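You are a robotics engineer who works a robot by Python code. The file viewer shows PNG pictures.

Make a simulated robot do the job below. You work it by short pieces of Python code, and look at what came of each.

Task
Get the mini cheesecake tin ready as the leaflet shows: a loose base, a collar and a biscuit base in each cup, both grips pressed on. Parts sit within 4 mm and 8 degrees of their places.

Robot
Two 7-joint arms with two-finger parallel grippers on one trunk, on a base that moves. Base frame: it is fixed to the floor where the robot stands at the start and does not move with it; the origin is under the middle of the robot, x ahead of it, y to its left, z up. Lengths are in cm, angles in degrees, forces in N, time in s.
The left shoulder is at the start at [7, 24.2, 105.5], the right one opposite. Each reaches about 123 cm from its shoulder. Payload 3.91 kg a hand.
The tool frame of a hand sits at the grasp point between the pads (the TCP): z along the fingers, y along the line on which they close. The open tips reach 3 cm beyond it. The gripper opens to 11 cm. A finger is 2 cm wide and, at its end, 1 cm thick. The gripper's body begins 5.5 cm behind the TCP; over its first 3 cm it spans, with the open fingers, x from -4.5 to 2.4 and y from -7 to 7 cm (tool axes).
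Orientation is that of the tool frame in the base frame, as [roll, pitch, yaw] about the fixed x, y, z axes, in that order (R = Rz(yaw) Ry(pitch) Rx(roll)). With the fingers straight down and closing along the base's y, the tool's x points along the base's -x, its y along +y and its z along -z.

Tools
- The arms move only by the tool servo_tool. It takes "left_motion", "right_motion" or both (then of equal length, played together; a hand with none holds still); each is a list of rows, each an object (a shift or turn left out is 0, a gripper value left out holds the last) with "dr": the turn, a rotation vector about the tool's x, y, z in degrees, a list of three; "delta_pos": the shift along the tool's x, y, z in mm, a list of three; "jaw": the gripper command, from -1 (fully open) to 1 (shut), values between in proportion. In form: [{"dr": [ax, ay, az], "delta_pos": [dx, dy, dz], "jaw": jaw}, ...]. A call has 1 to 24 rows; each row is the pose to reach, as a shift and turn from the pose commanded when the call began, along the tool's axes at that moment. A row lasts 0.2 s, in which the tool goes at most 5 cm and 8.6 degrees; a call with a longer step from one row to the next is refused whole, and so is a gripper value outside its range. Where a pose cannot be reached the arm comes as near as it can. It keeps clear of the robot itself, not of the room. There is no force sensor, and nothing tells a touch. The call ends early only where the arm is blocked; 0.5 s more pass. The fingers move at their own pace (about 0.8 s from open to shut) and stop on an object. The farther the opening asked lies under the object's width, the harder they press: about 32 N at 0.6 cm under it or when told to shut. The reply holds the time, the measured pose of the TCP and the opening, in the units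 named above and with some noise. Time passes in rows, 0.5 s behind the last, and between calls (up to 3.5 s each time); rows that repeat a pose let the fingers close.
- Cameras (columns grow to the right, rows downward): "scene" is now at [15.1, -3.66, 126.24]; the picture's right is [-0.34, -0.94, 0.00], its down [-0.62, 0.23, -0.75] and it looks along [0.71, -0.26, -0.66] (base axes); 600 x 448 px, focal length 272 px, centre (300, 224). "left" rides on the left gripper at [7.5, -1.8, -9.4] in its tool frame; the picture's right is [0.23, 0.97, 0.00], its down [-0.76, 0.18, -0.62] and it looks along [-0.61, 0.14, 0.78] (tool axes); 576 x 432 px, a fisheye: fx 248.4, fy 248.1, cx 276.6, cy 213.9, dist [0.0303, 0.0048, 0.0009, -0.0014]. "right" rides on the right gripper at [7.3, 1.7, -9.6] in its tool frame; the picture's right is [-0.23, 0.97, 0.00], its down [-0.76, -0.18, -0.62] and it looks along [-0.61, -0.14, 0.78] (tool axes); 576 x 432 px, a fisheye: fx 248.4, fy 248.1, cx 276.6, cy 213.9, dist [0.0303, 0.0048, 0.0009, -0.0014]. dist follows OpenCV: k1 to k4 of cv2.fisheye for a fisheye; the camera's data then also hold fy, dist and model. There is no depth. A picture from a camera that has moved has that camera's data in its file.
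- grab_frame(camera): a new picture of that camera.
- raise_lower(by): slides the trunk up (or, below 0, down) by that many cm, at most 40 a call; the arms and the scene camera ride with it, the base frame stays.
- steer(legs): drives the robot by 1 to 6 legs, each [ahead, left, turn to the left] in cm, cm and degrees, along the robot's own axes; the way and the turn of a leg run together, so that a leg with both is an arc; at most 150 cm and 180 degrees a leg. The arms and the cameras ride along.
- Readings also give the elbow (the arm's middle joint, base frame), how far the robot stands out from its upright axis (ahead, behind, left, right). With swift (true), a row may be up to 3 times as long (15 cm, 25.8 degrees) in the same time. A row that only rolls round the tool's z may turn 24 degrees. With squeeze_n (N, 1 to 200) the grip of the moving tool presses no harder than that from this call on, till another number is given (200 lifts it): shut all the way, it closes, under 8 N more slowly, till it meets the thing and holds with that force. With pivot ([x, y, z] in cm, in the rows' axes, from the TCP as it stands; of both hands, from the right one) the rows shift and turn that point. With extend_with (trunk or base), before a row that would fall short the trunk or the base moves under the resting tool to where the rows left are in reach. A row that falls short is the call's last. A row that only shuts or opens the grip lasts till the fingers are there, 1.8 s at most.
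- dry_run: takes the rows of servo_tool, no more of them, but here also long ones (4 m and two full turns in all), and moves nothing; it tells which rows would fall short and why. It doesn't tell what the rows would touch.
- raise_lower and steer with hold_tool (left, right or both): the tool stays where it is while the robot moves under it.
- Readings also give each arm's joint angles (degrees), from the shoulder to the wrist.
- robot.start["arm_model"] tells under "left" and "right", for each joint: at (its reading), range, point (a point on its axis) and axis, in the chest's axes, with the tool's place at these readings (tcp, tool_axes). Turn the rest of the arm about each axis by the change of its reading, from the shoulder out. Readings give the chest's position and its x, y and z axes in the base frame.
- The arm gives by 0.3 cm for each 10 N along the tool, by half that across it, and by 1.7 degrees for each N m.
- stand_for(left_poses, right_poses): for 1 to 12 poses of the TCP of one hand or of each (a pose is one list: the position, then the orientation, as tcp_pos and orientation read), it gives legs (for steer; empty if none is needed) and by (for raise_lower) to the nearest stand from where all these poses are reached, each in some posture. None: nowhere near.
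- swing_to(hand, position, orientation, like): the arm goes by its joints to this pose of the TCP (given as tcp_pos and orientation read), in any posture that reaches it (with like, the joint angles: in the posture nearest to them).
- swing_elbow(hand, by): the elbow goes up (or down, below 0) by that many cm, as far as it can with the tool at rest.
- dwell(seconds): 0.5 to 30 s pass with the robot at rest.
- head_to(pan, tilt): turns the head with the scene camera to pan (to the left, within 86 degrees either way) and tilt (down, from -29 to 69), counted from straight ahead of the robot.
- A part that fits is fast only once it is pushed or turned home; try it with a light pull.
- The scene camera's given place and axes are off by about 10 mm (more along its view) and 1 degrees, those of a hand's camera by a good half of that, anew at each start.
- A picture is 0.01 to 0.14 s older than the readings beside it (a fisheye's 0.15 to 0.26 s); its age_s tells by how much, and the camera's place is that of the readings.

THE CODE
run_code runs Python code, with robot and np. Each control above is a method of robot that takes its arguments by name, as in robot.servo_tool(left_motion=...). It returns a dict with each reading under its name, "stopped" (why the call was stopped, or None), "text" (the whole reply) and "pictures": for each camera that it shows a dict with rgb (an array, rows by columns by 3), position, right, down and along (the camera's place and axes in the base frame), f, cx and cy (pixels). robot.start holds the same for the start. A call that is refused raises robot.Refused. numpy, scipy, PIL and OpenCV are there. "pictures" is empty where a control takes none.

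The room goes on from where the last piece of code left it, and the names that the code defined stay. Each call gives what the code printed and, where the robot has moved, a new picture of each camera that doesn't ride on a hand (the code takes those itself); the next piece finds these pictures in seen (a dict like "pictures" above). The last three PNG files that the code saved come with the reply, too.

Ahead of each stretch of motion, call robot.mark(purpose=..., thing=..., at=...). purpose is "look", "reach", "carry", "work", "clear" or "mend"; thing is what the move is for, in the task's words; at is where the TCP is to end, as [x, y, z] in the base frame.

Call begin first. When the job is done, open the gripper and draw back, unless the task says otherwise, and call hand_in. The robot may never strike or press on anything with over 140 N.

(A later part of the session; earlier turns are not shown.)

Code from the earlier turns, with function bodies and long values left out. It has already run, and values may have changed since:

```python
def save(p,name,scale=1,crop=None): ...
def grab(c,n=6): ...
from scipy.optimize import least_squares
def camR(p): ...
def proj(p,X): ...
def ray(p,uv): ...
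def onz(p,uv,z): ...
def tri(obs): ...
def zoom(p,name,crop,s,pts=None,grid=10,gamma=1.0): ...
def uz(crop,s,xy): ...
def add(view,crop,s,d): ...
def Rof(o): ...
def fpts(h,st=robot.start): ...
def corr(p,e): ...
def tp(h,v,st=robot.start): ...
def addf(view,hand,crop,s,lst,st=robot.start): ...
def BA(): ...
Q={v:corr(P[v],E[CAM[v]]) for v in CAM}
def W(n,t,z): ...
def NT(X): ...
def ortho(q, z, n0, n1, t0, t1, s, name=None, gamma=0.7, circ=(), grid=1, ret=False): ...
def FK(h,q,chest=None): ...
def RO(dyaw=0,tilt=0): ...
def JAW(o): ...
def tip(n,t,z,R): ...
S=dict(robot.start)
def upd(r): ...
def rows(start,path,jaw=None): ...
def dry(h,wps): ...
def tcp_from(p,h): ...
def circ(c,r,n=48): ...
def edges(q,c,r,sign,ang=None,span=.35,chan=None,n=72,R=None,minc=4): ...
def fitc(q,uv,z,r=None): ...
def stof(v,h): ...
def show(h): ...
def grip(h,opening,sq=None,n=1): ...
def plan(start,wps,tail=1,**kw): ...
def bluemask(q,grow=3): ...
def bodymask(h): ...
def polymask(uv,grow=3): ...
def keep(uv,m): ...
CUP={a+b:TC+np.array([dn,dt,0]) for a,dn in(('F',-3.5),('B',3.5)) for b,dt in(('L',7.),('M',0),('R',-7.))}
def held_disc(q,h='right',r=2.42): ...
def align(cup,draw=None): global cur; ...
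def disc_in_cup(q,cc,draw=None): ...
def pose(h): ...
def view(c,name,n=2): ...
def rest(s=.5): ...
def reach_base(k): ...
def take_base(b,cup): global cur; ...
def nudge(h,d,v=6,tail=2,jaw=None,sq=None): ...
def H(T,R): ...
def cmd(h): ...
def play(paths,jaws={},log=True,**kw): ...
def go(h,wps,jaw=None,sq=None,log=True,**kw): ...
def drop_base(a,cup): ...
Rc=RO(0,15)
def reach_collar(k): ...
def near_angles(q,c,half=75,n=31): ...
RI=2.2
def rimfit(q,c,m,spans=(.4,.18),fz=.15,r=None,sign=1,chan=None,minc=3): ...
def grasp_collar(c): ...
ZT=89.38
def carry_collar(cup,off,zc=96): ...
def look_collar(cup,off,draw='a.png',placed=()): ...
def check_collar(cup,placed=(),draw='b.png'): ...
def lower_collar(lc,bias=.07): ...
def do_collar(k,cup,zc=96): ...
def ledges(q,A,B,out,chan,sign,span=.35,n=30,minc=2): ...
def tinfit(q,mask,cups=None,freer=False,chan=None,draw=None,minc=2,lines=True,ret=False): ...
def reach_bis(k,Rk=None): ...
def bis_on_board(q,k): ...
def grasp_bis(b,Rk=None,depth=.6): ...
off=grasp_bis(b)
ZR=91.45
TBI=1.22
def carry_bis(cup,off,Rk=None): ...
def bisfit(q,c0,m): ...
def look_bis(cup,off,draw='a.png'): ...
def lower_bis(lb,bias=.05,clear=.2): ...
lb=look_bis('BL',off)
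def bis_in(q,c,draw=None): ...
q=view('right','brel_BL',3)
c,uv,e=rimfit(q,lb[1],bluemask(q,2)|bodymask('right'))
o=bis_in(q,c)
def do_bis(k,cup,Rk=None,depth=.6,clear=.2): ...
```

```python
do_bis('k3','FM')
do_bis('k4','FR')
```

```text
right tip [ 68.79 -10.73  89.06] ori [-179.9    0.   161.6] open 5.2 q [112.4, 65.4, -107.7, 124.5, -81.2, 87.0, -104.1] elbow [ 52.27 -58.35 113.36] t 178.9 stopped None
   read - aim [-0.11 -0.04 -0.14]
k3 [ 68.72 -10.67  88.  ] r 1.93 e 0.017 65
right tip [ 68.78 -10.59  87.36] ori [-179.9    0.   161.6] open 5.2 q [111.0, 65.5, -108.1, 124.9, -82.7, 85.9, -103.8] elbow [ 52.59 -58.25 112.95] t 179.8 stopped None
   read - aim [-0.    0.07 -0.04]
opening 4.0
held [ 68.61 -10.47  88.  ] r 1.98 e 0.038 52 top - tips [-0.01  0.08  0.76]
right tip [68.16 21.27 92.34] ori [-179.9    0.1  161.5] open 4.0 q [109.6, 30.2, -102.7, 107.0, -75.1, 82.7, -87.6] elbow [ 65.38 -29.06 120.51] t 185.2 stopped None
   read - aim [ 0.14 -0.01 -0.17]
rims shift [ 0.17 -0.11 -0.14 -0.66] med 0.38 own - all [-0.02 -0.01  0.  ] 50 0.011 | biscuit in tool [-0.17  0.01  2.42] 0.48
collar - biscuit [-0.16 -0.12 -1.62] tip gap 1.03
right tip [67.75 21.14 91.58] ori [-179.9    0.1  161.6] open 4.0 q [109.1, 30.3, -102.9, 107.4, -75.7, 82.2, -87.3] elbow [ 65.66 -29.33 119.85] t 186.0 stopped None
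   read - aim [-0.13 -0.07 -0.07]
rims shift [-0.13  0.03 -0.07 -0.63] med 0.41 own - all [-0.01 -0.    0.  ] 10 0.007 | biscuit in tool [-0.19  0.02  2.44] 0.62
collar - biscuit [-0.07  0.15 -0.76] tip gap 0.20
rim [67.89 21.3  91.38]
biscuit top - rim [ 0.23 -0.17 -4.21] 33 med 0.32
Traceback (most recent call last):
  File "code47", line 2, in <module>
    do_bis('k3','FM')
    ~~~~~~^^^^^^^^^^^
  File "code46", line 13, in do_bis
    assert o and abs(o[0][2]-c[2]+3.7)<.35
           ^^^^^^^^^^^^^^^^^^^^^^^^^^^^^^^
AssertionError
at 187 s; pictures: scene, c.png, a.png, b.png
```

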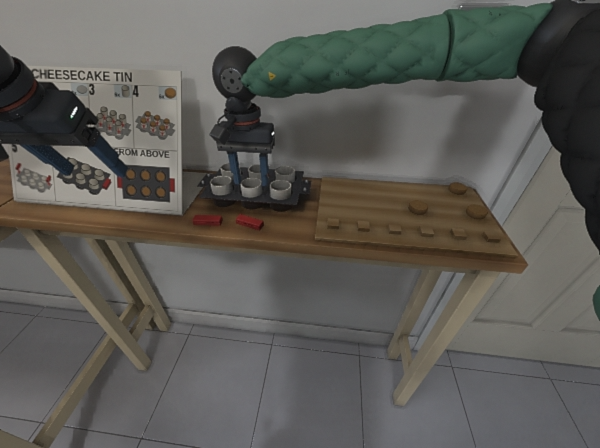

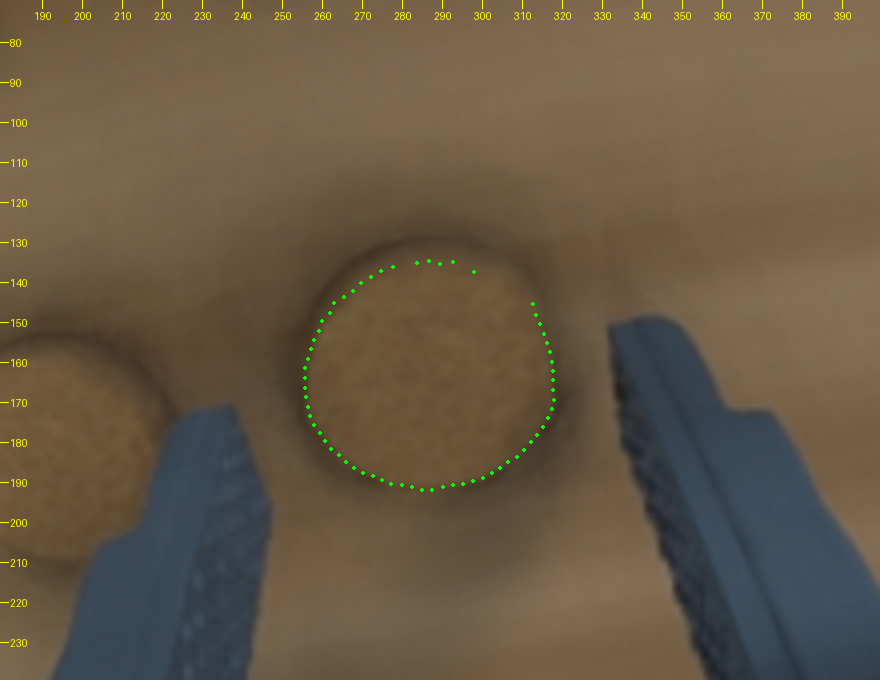

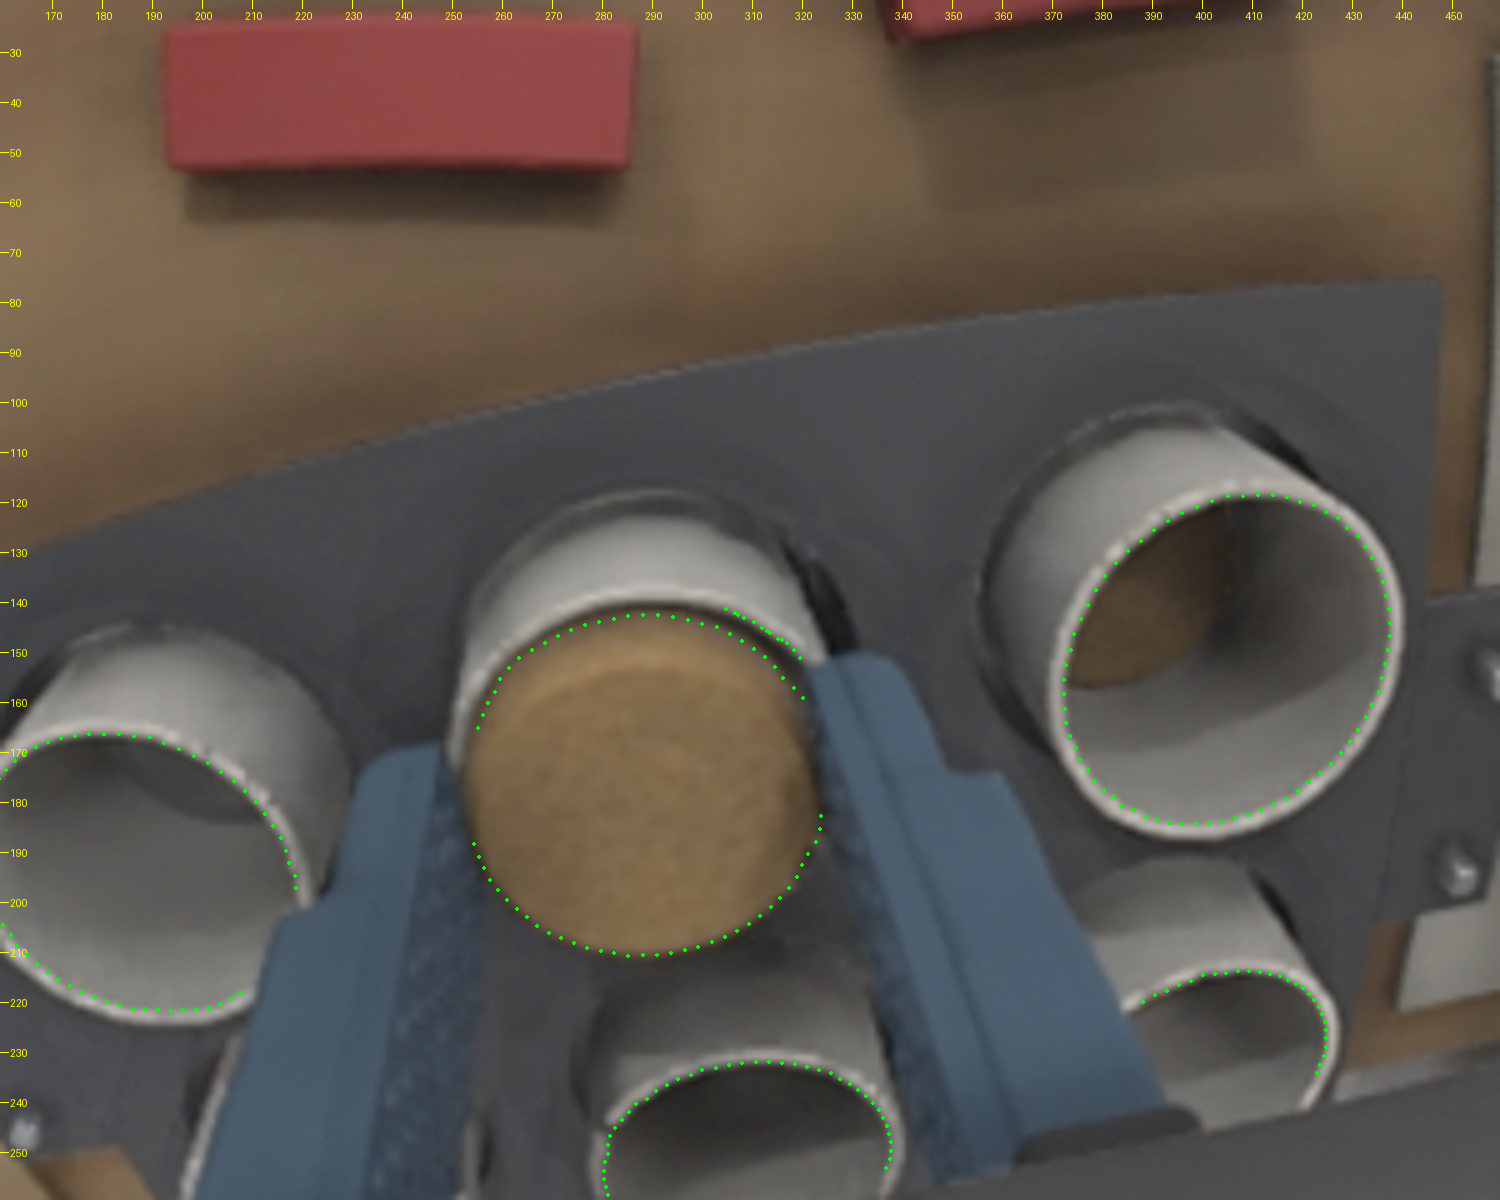

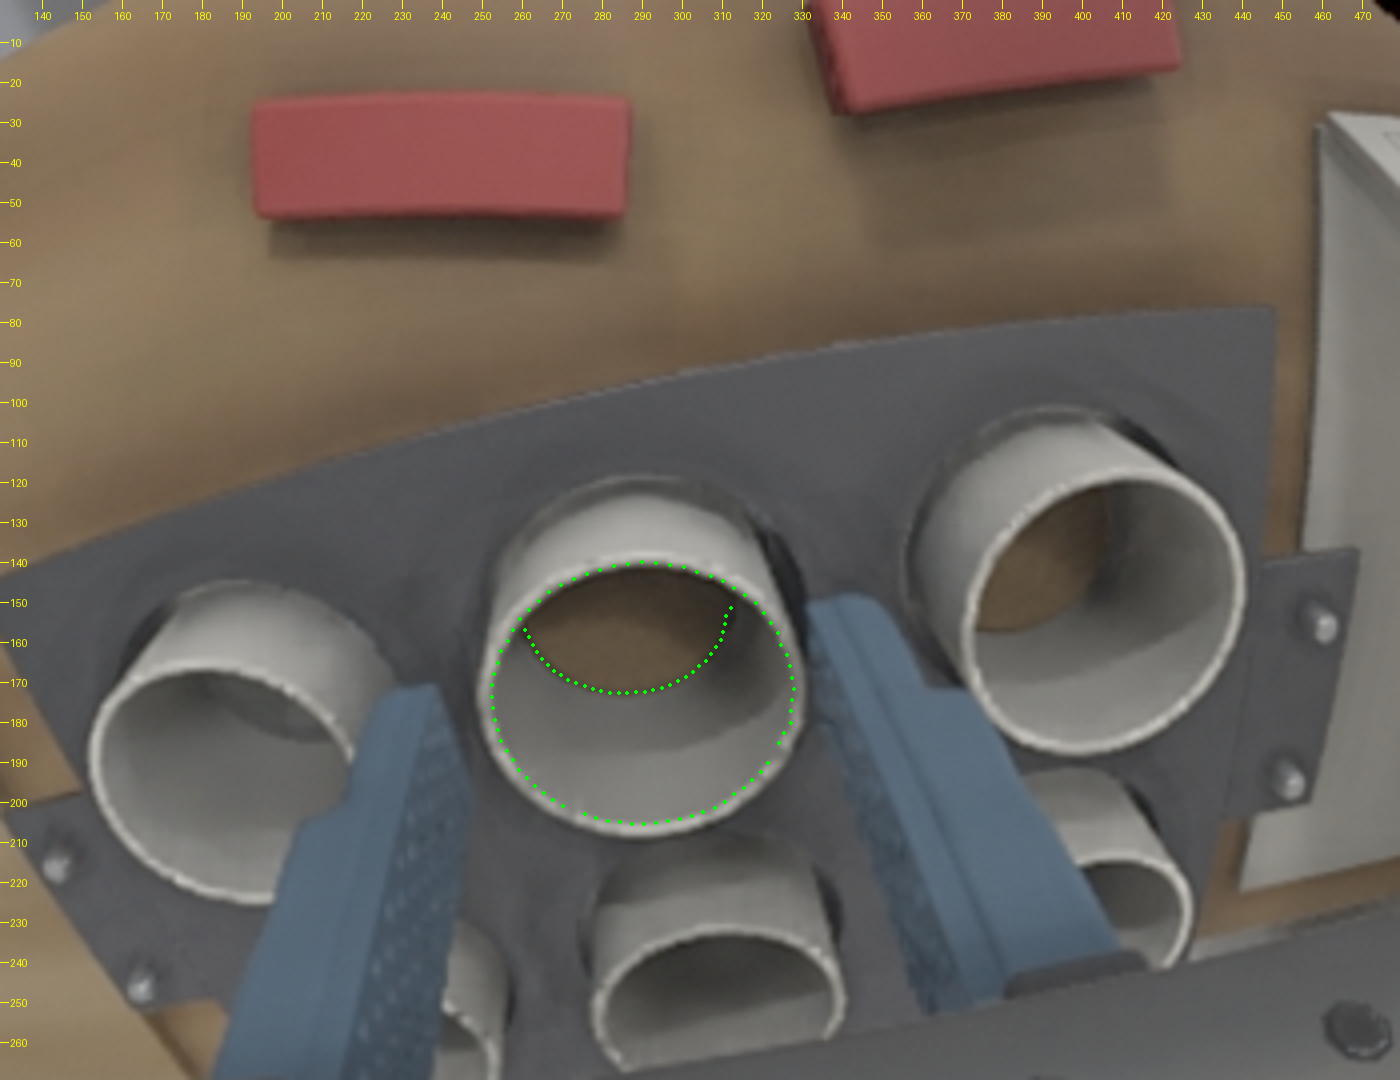

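```python
def lower_bis(lb,bias=.05,clear=.2):
    b,c,gap=lb;err=NT(c-b);T,R=cmd('right');gap=(gap+(T+3*R[:,2])[2]-ZR)/2
    d=W(err[0]*.9-.02,.25*err[1]+bias,0)
    go('right',[(T+d+[0,0,-.35],R),(T+d+[0,0,-(gap-clear)],R)],v=3,blend=.2,tail=2)
def bis_in(q,c,draw=None,r=1.95):
    c0=c-[0,0,5.0-TBI];m=bluemask(q,2)|bodymask('right');x=c0.copy()
    for sp in(.5,.25):
        uv=keep(edges(q,x,r,-1,span=sp,chan=(1,0,-1),minc=1),m)
        if len(uv): uv=uv[np.linalg.norm(onz(q,uv,c[2])-c,axis=1)<RI-.12]
        if len(uv)<8: print('biscuit not seen');return None
        f=lambda x:(np.linalg.norm(onz(q,uv,x[2])-x,axis=1)-r)/.03
        x=least_squares(lambda x:np.r_[np.arcsinh(f(x)),(x-c0)/.15],x).x
    print('biscuit top - rim',NT(x-c),len(uv),'med %.2f'%np.median(np.abs(f(x))));return x,uv
do_bis('k4','FR')
```

```text
right tip [ 68.79 -17.17  89.17] ori [-179.9    0.   161.6] open 5.16 q [113.6, 72.7, -108.1, 125.6, -82.2, 89.5, -109.9] elbow [ 47.67 -63.03 111.52] t 190.9 stopped None
   read - aim [-0.09 -0.08 -0.03]
k4 [ 68.86 -17.05  88.  ] r 1.95 e 0.016 58
right tip [ 68.84 -16.94  87.33] ori [-179.9    0.   161.6] open 5.16 q [112.0, 72.7, -108.5, 125.9, -83.8, 88.1, -109.6] elbow [ 47.99 -63.16 110.92] t 192.1 stopped None
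   read - aim [-0.07  0.08 -0.07]
opening 3.99
held [ 68.82 -16.88  88.  ] r 2.02 e 0.028 54 top - tips [-0.05  0.07  0.65]
right tip [67.95 14.49 92.55] ori [-180.    -0.2  161.7] open 3.99 q [110.7, 37.3, -103.5, 112.4, -75.4, 83.1, -89.3] elbow [ 64.34 -35.7  120.12] t 197.6 stopped None
   read - aim [-0.06  0.   -0.07]
rims shift [-0.09 -0.04  0.05 -0.52] med 0.52 own - all [-0.02 -0.01  0.  ] 53 0.008 | biscuit in tool [-0.06  0.02  2.41] 0.34
collar - biscuit [-0.14 -0.06 -1.65] tip gap 1.05
right tip [67.76 14.42 91.8 ] ori [-180.    -0.2  161.7] open 3.99 q [110.2, 37.3, -103.8, 112.8, -76.0, 82.7, -89.0] elbow [ 64.12 -35.65 119.98] t 198.6 stopped None
   read - aim [-0.09 -0.1   0.09]
rims shift [-0.08 -0.07  0.17 -0.44] med 0.44 own - all [0. 0. 0.] 0 9.000 | biscuit in tool [-0.1   0.    2.46] 0.54
collar - biscuit [ 0.02 -0.01 -0.72] tip gap 0.18
rim [67.92 14.39 91.5 ]
biscuit top - rim [ 0.04  0.06 -3.84] 32 med 0.56
at 200 s; pictures: scene, c.png, a.png, b.png
```

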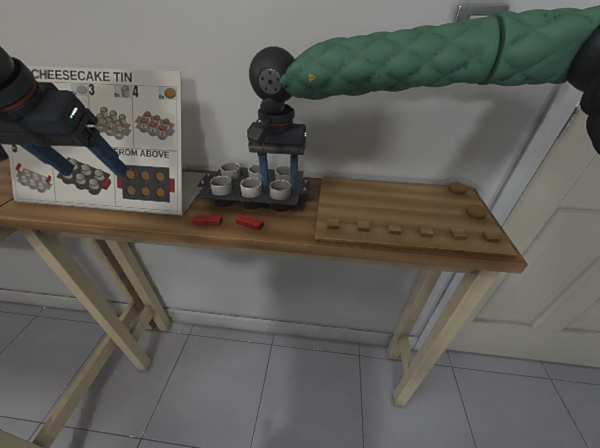

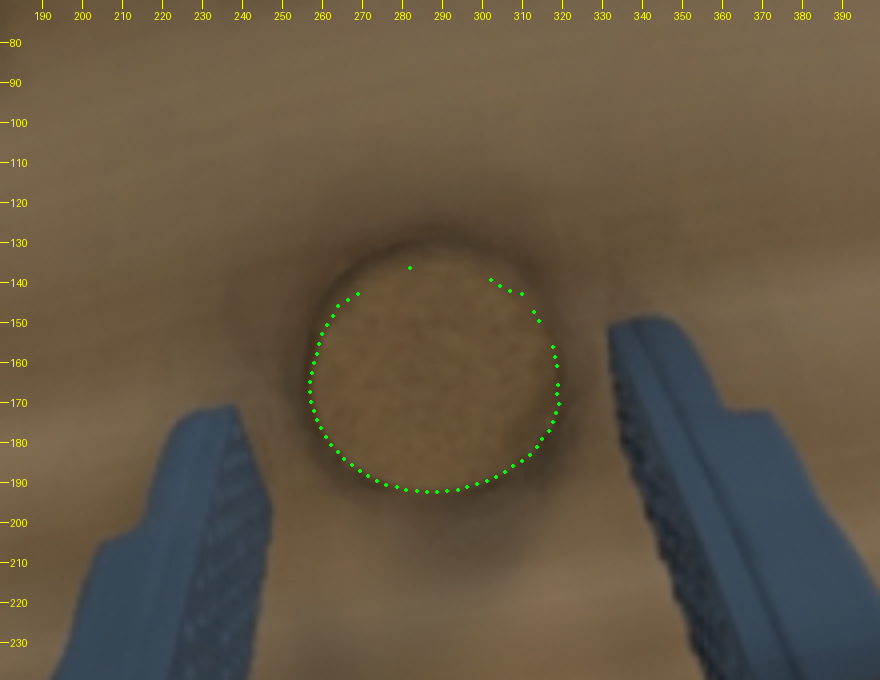

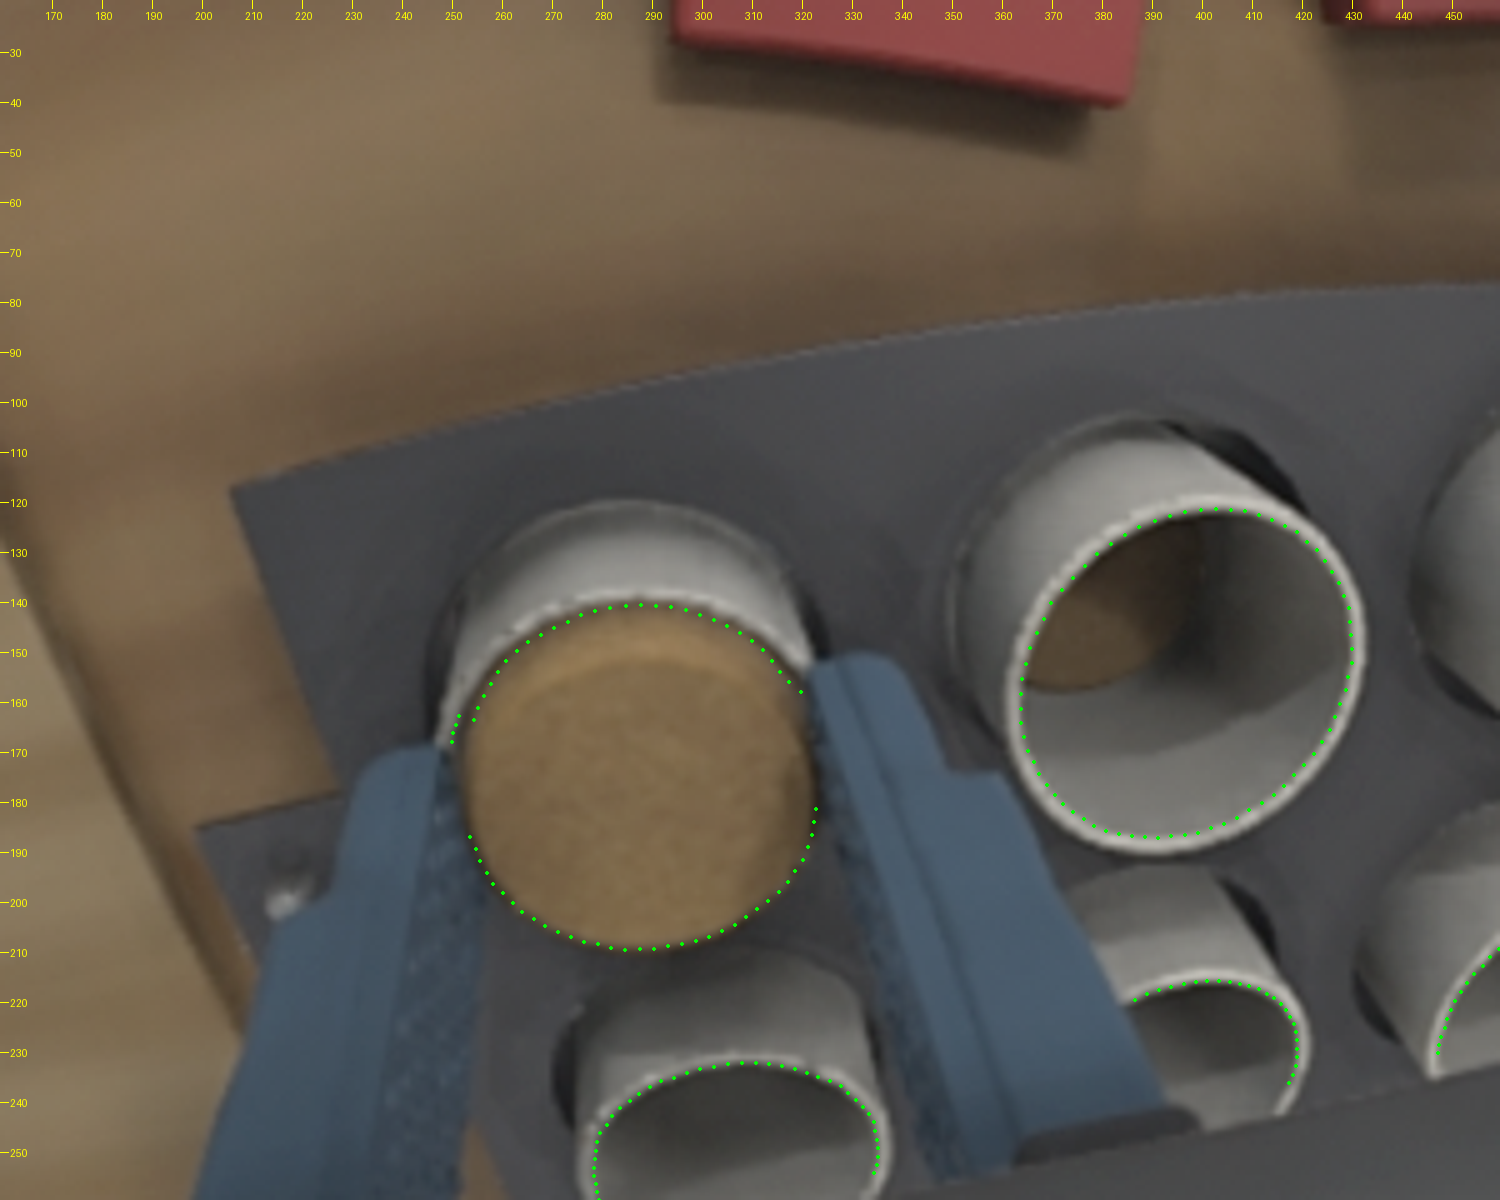

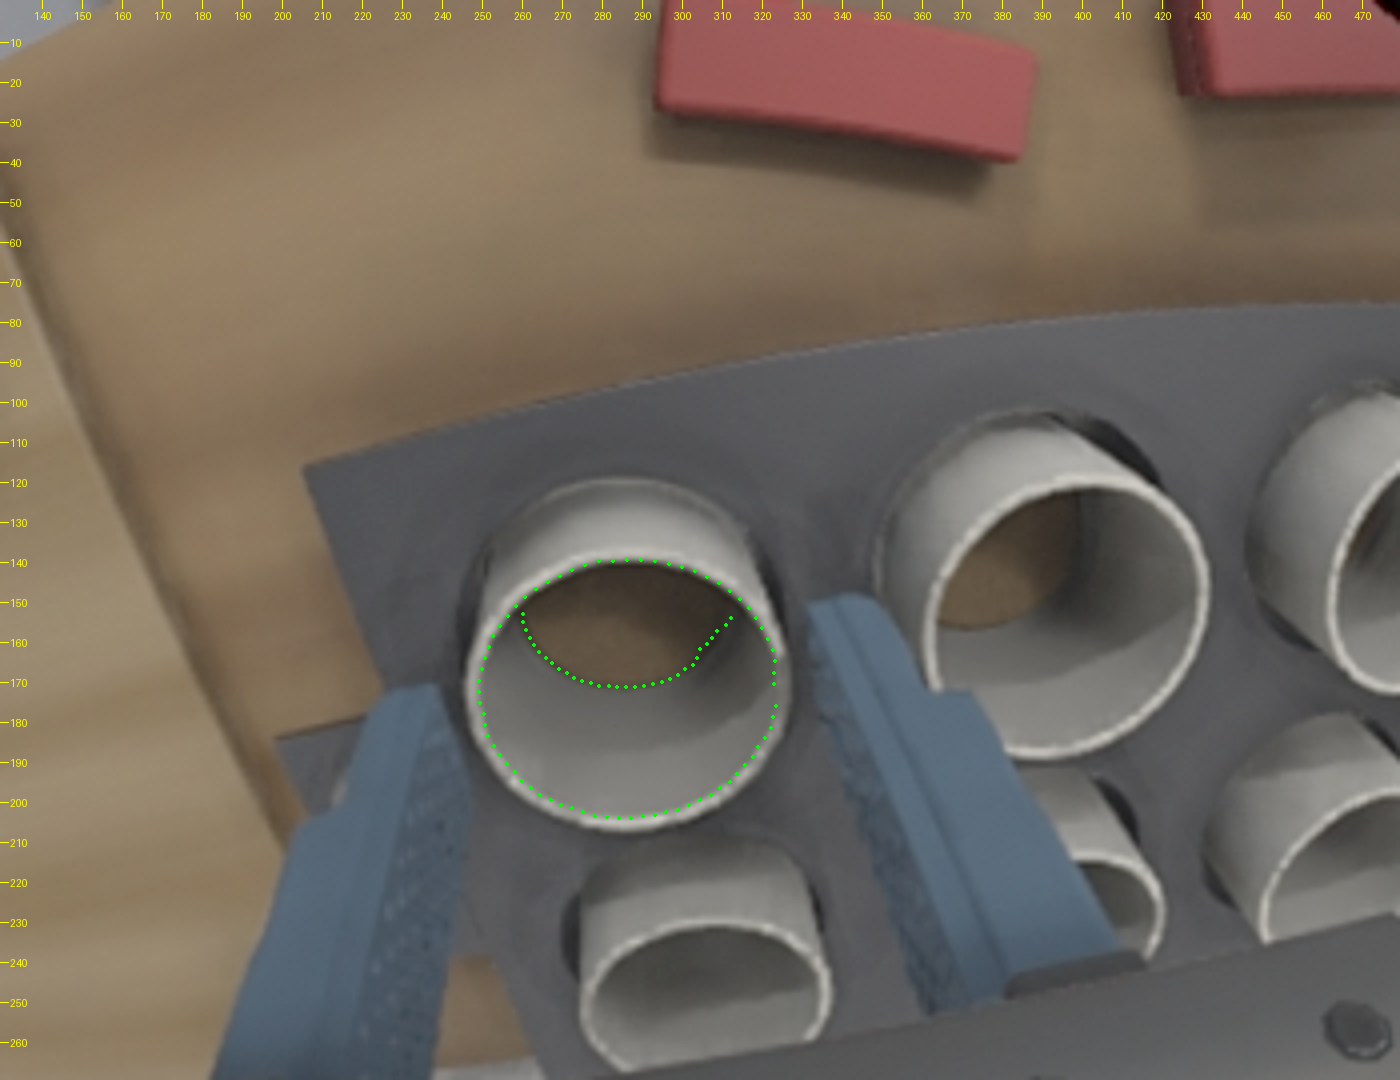

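```python
do_bis('k5','BM')
def survey(q,cups,draw='c.png',h='right'):
    mm=bluemask(q)|bodymask(h)
    for k in CUP: mm|=polymask(proj(q,np.vstack([circ(W(*CUP[k][:2],ZT+2.05),2.5),circ(W(*CUP[k][:2],ZT),2.42)])),1)
    C=tinfit(q,mm);pts=[]
    for k in cups:
        c,uv,e=rimfit(q,C[k]+[0,0,2.05],bluemask(q,2)|bodymask(h));print(k,'rim - cup',NT(c-C[k]),len(uv),end=' ');o=bis_in(q,c);pts.append(uv)
        if o: print('     biscuit - cup',NT(o[0]-C[k]));pts.append(o[1])
    zoom(q,draw,(70,0,490,250),3,np.vstack(pts),gamma=.6)
survey(Q['brel_BM'],['FL','FM','FR','BL','BM'])
```

```text
right tip [ 68.6  -29.64  89.09] ori [-180.     0.3  161.7] open 5.16 q [112.3, 86.3, -104.8, 124.9, -85.0, 94.9, -123.0] elbow [ 37.76 -69.46 106.58] t 203.9 stopped None
   read - aim [-0.22  0.21 -0.11]
k5 [ 68.57 -29.72  88.  ] r 1.96 e 0.035 54
right tip [ 68.56 -29.87  87.27] ori [-180.     0.2  161.7] open 5.16 q [110.8, 86.6, -105.3, 125.3, -86.4, 93.3, -123.1] elbow [ 37.79 -69.82 106.4 ] t 204.8 stopped None
   read - aim [-0.12 -0.05 -0.13]
opening 4.01
held [ 68.69 -29.82  88.  ] r 2.03 e 0.025 60 top - tips [0.15 0.05 0.69]
right tip [74.76 21.34 92.6 ] ori [179.9  -0.  161.7] open 4.01 q [108.3, 29.7, -102.9, 98.8, -75.3, 83.8, -95.1] elbow [ 66.01 -28.29 119.39] t 211.1 stopped None
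   read - aim [-0.05 -0.03  0.02]
rims shift [-0.04 -0.17 -0.06 -0.49] med 0.40 own - all [-0. -0.  0.] 49 0.011 | biscuit in tool [-0.28  0.    2.38] 0.35
collar - biscuit [-0.12 -0.15 -1.82] tip gap 1.21
right tip [74.77 21.26 91.59] ori [179.9  -0.  161.7] open 4.01 q [107.7, 29.7, -103.1, 99.1, -75.9, 83.3, -94.8] elbow [ 66.2  -28.63 118.92] t 212.1 stopped None
   read - aim [ 0.1  -0.13 -0.02]
rims shift [ 0.06 -0.07 -0.08 -0.49] med 0.50 own - all [-0.04 -0.01  0.  ] 15 0.007 | biscuit in tool [-0.33  0.01  2.42] 0.54
collar - biscuit [-0.07  0.04 -0.8 ] tip gap 0.22
rim [74.93 21.41 91.42]
biscuit top - rim [ 0.02 -0.02 -3.89] 32 med 0.31
tin shift [0.02 0.01 0.09] rot [ 0.09 -0.17 -0.29] dr 0.010 n 99 55 med 1.13 line res 
FL rim - cup [-0.02 -0.05  2.16] 54 biscuit top - rim [ 0.1  -0.07 -3.88] 36 med 0.54
     biscuit - cup [ 0.08 -0.12 -1.72]
FM rim - cup [ 0.03 -0.16  2.14] 72 biscuit top - rim [-0.01 -0.16 -4.28] 70 med 0.83
     biscuit - cup [ 0.02 -0.32 -2.13]
FR rim - cup [-0.04  0.07  2.08] 72 biscuit top - rim [-0.02 -0.07 -3.97] 27 med 0.72
     biscuit - cup [-0.06 -0.01 -1.89]
BL rim - cup [-0.03  0.03  2.07] 66 biscuit top - rim [ 0.01  0.05 -3.77] 27 med 0.51
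     biscuit - cup [-0.03  0.08 -1.71]
BM rim - cup [-0.02 -0.08  2.05] 70 biscuit top - rim [ 0.02 -0.02 -3.89] 32 med 0.31
     biscuit - cup [-0.01 -0.1  -1.84]
at 213 s; pictures: scene, a.png, b.png, c.png
```

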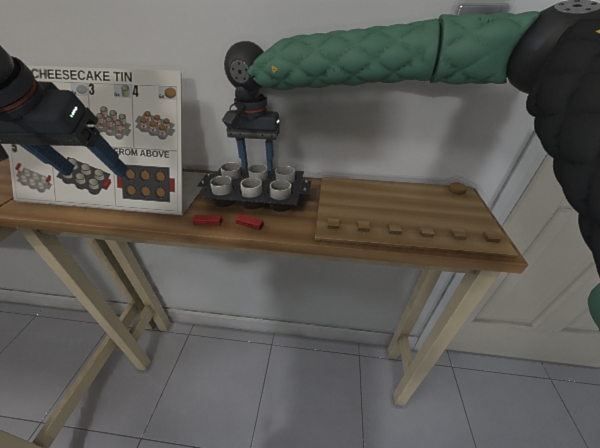

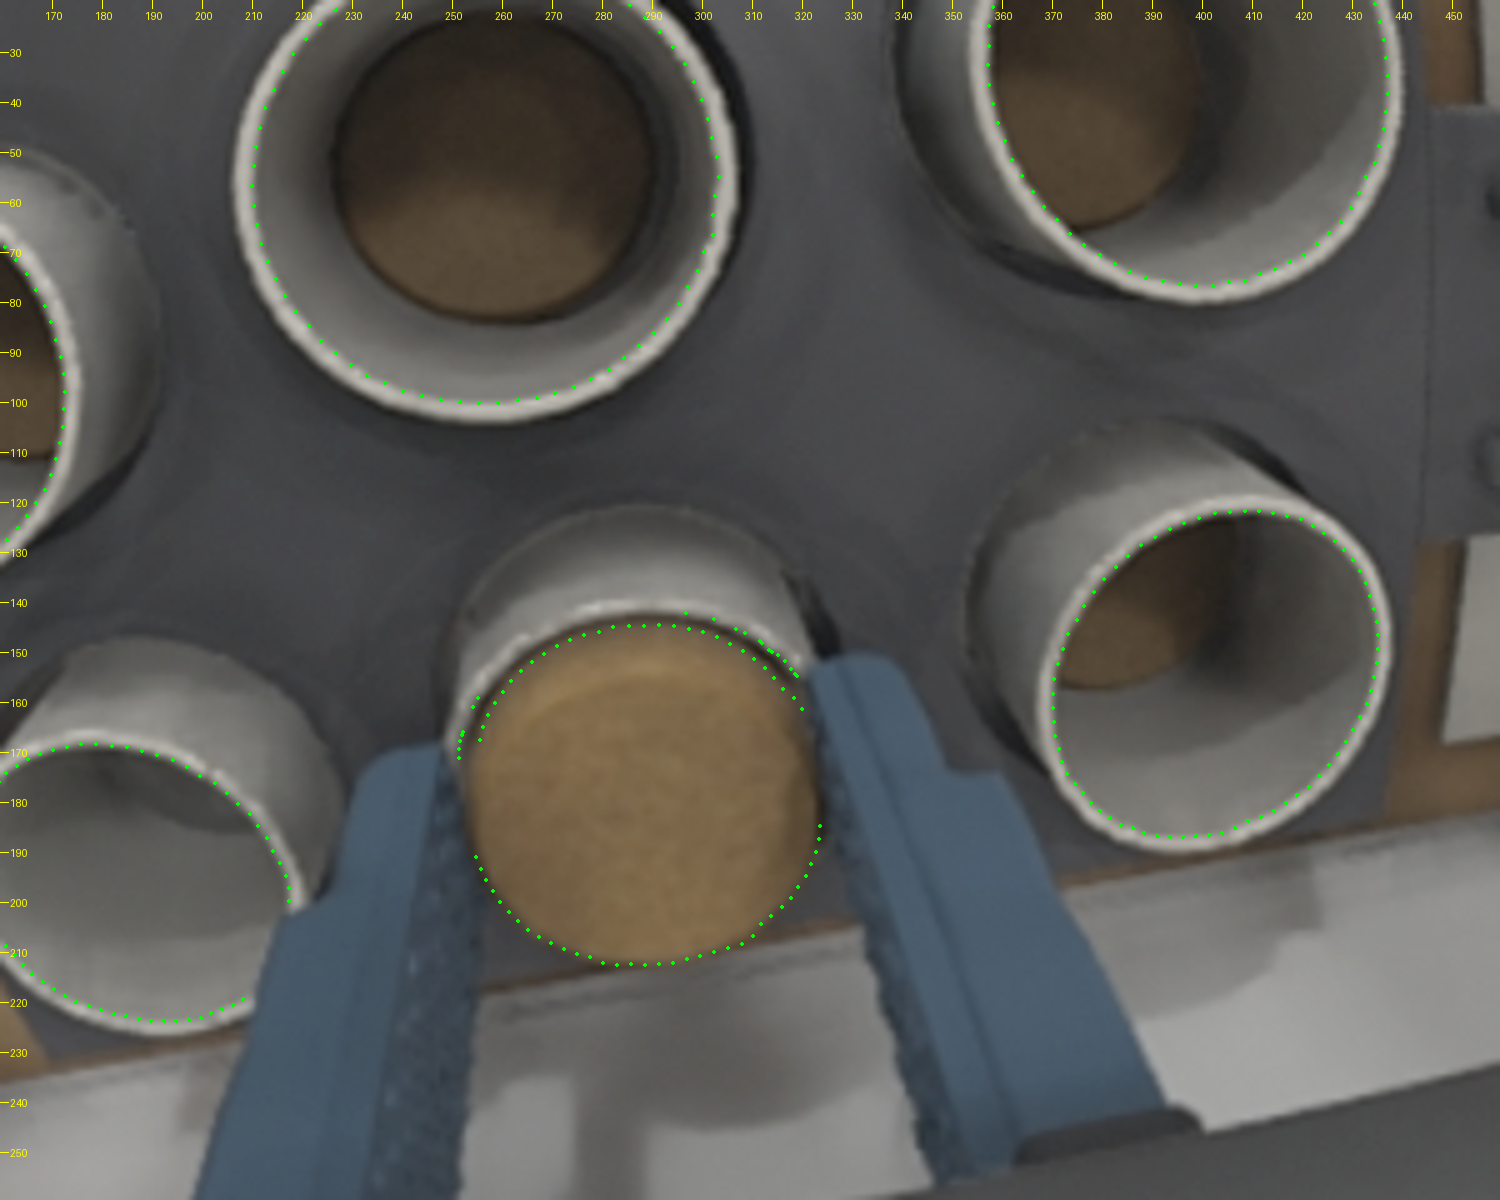

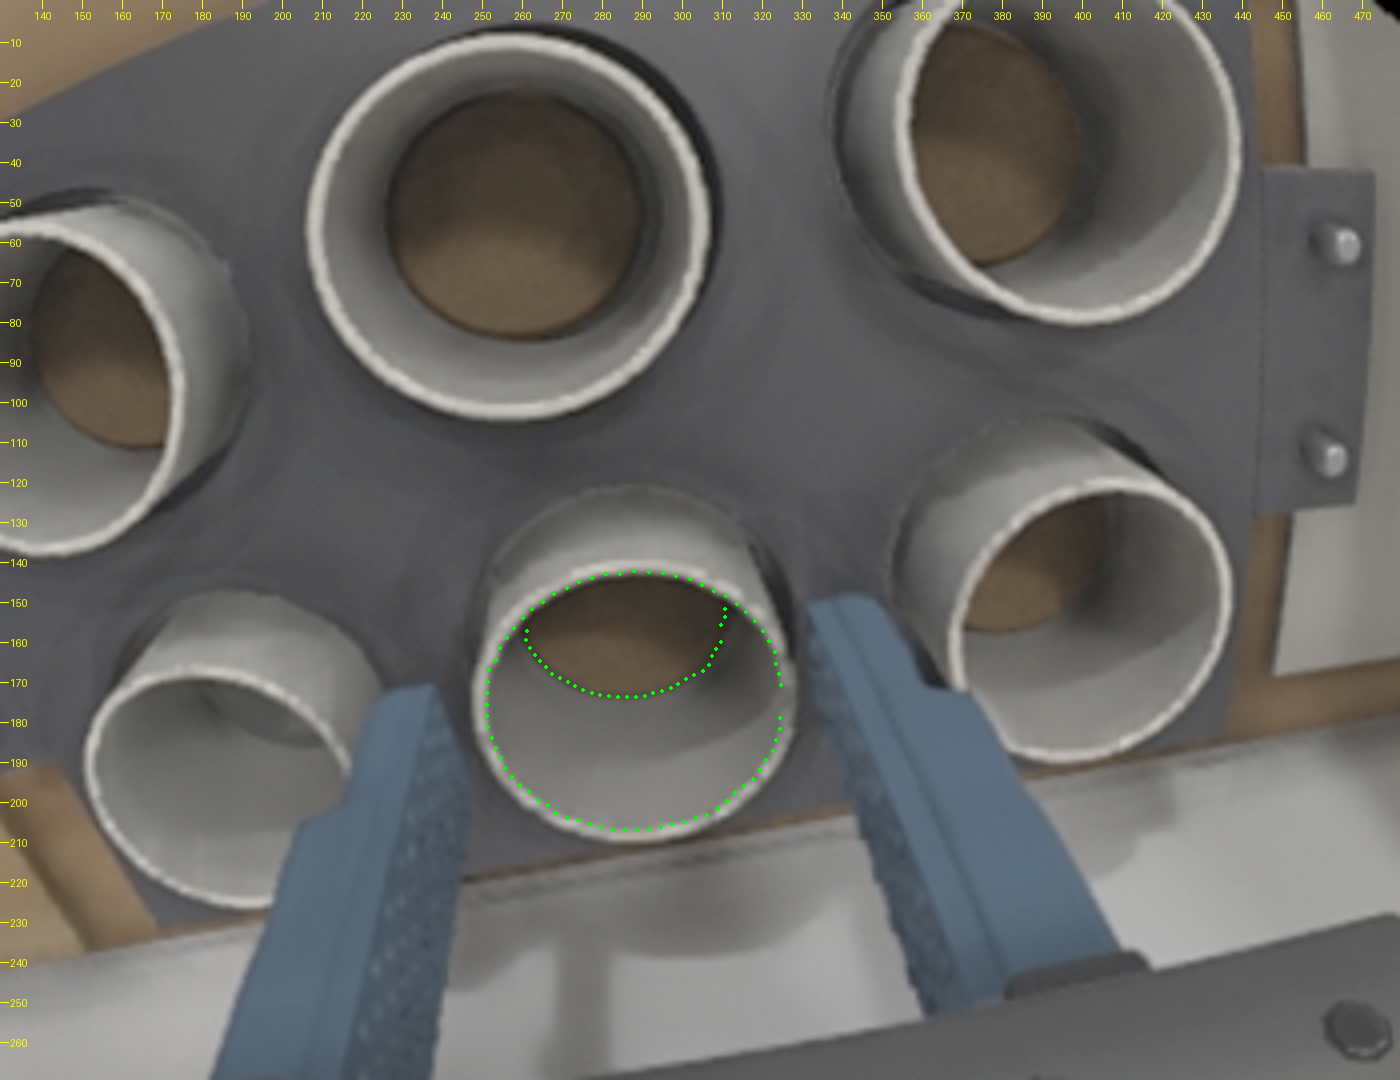

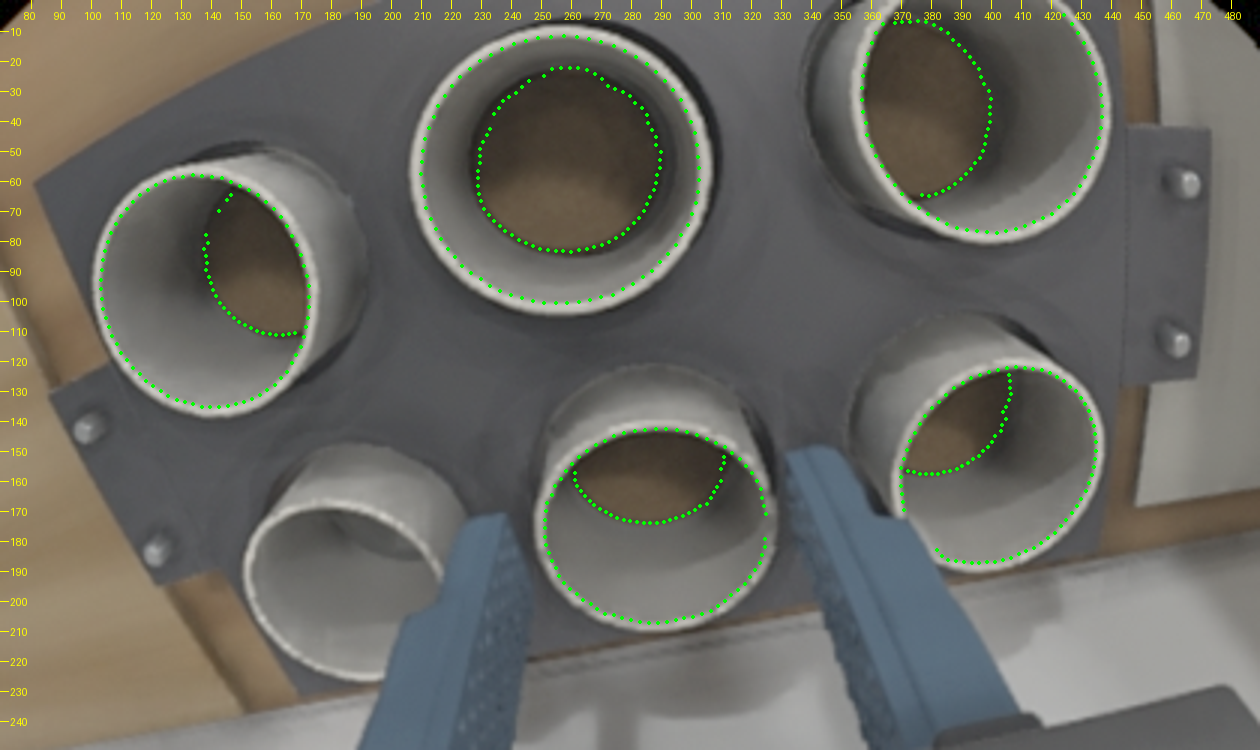

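```python
do_bis('k6','BR',Rc,depth=.52,clear=.42)
```

```text
right tip [ 78.54 -28.79  89.15] ori [179.9  15.1 161.4] open 5.19 q [114.2, 82.4, -108.7, 119.9, -97.4, 84.2, -124.1] elbow [ 40.84 -68.03 107.98] t 217.7 stopped None
   read - aim [ 0.03  0.16 -0.05]
k6 [ 78.55 -28.75  88.  ] r 2.04 e 0.038 45
right tip [ 78.45 -28.87  87.37] ori [179.9  15.1 161.4] open 5.19 q [112.6, 82.5, -109.2, 120.1, -98.6, 82.7, -123.7] elbow [ 40.78 -67.92 107.57] t 218.6 stopped None
   read - aim [-0.09 -0.04 -0.11]
opening 4.0
held [ 78.47 -28.79  88.  ] r 2.05 e 0.023 60 top - tips [-0.    0.05  0.58]
right tip [74.94 14.48 92.66] ori [179.9  14.8 161.5] open 4.0 q [111.2, 37.1, -105.0, 111.0, -90.3, 82.2, -88.7] elbow [ 63.96 -35.64 120.11] t 224.5 stopped None
   read - aim [ 0.02 -0.05 -0.03]
rims shift [ 0.02 -0.09  0.04 -0.43] med 0.30 own - all [-0.08  0.04  0.  ] 59 0.007 | biscuit in tool [-0.37  0.    2.57] 0.44
collar - biscuit [-0.28 -0.03 -1.68] tip gap 1.17
right tip [74.62 14.46 91.92] ori [179.9  14.8 161.6] open 4.0 q [110.8, 37.1, -105.2, 111.5, -90.8, 81.9, -88.1] elbow [ 64.11 -35.63 119.73] t 225.3 stopped None
   read - aim [-0.02 -0.12  0.03]
rims shift [-0.1  -0.07  0.06 -0.27] med 0.33 own - all [-0.1   0.04  0.  ] 16 0.011 | biscuit in tool [-0.42 -0.    2.63] 0.58
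collar - biscuit [-0.1   0.   -0.88] tip gap 0.41
rim [74.82 14.47 91.39]
biscuit top - rim [-0.01  0.02 -3.79] 20 med 0.35
at 227 s; pictures: scene, c.png, a.png, b.png
```

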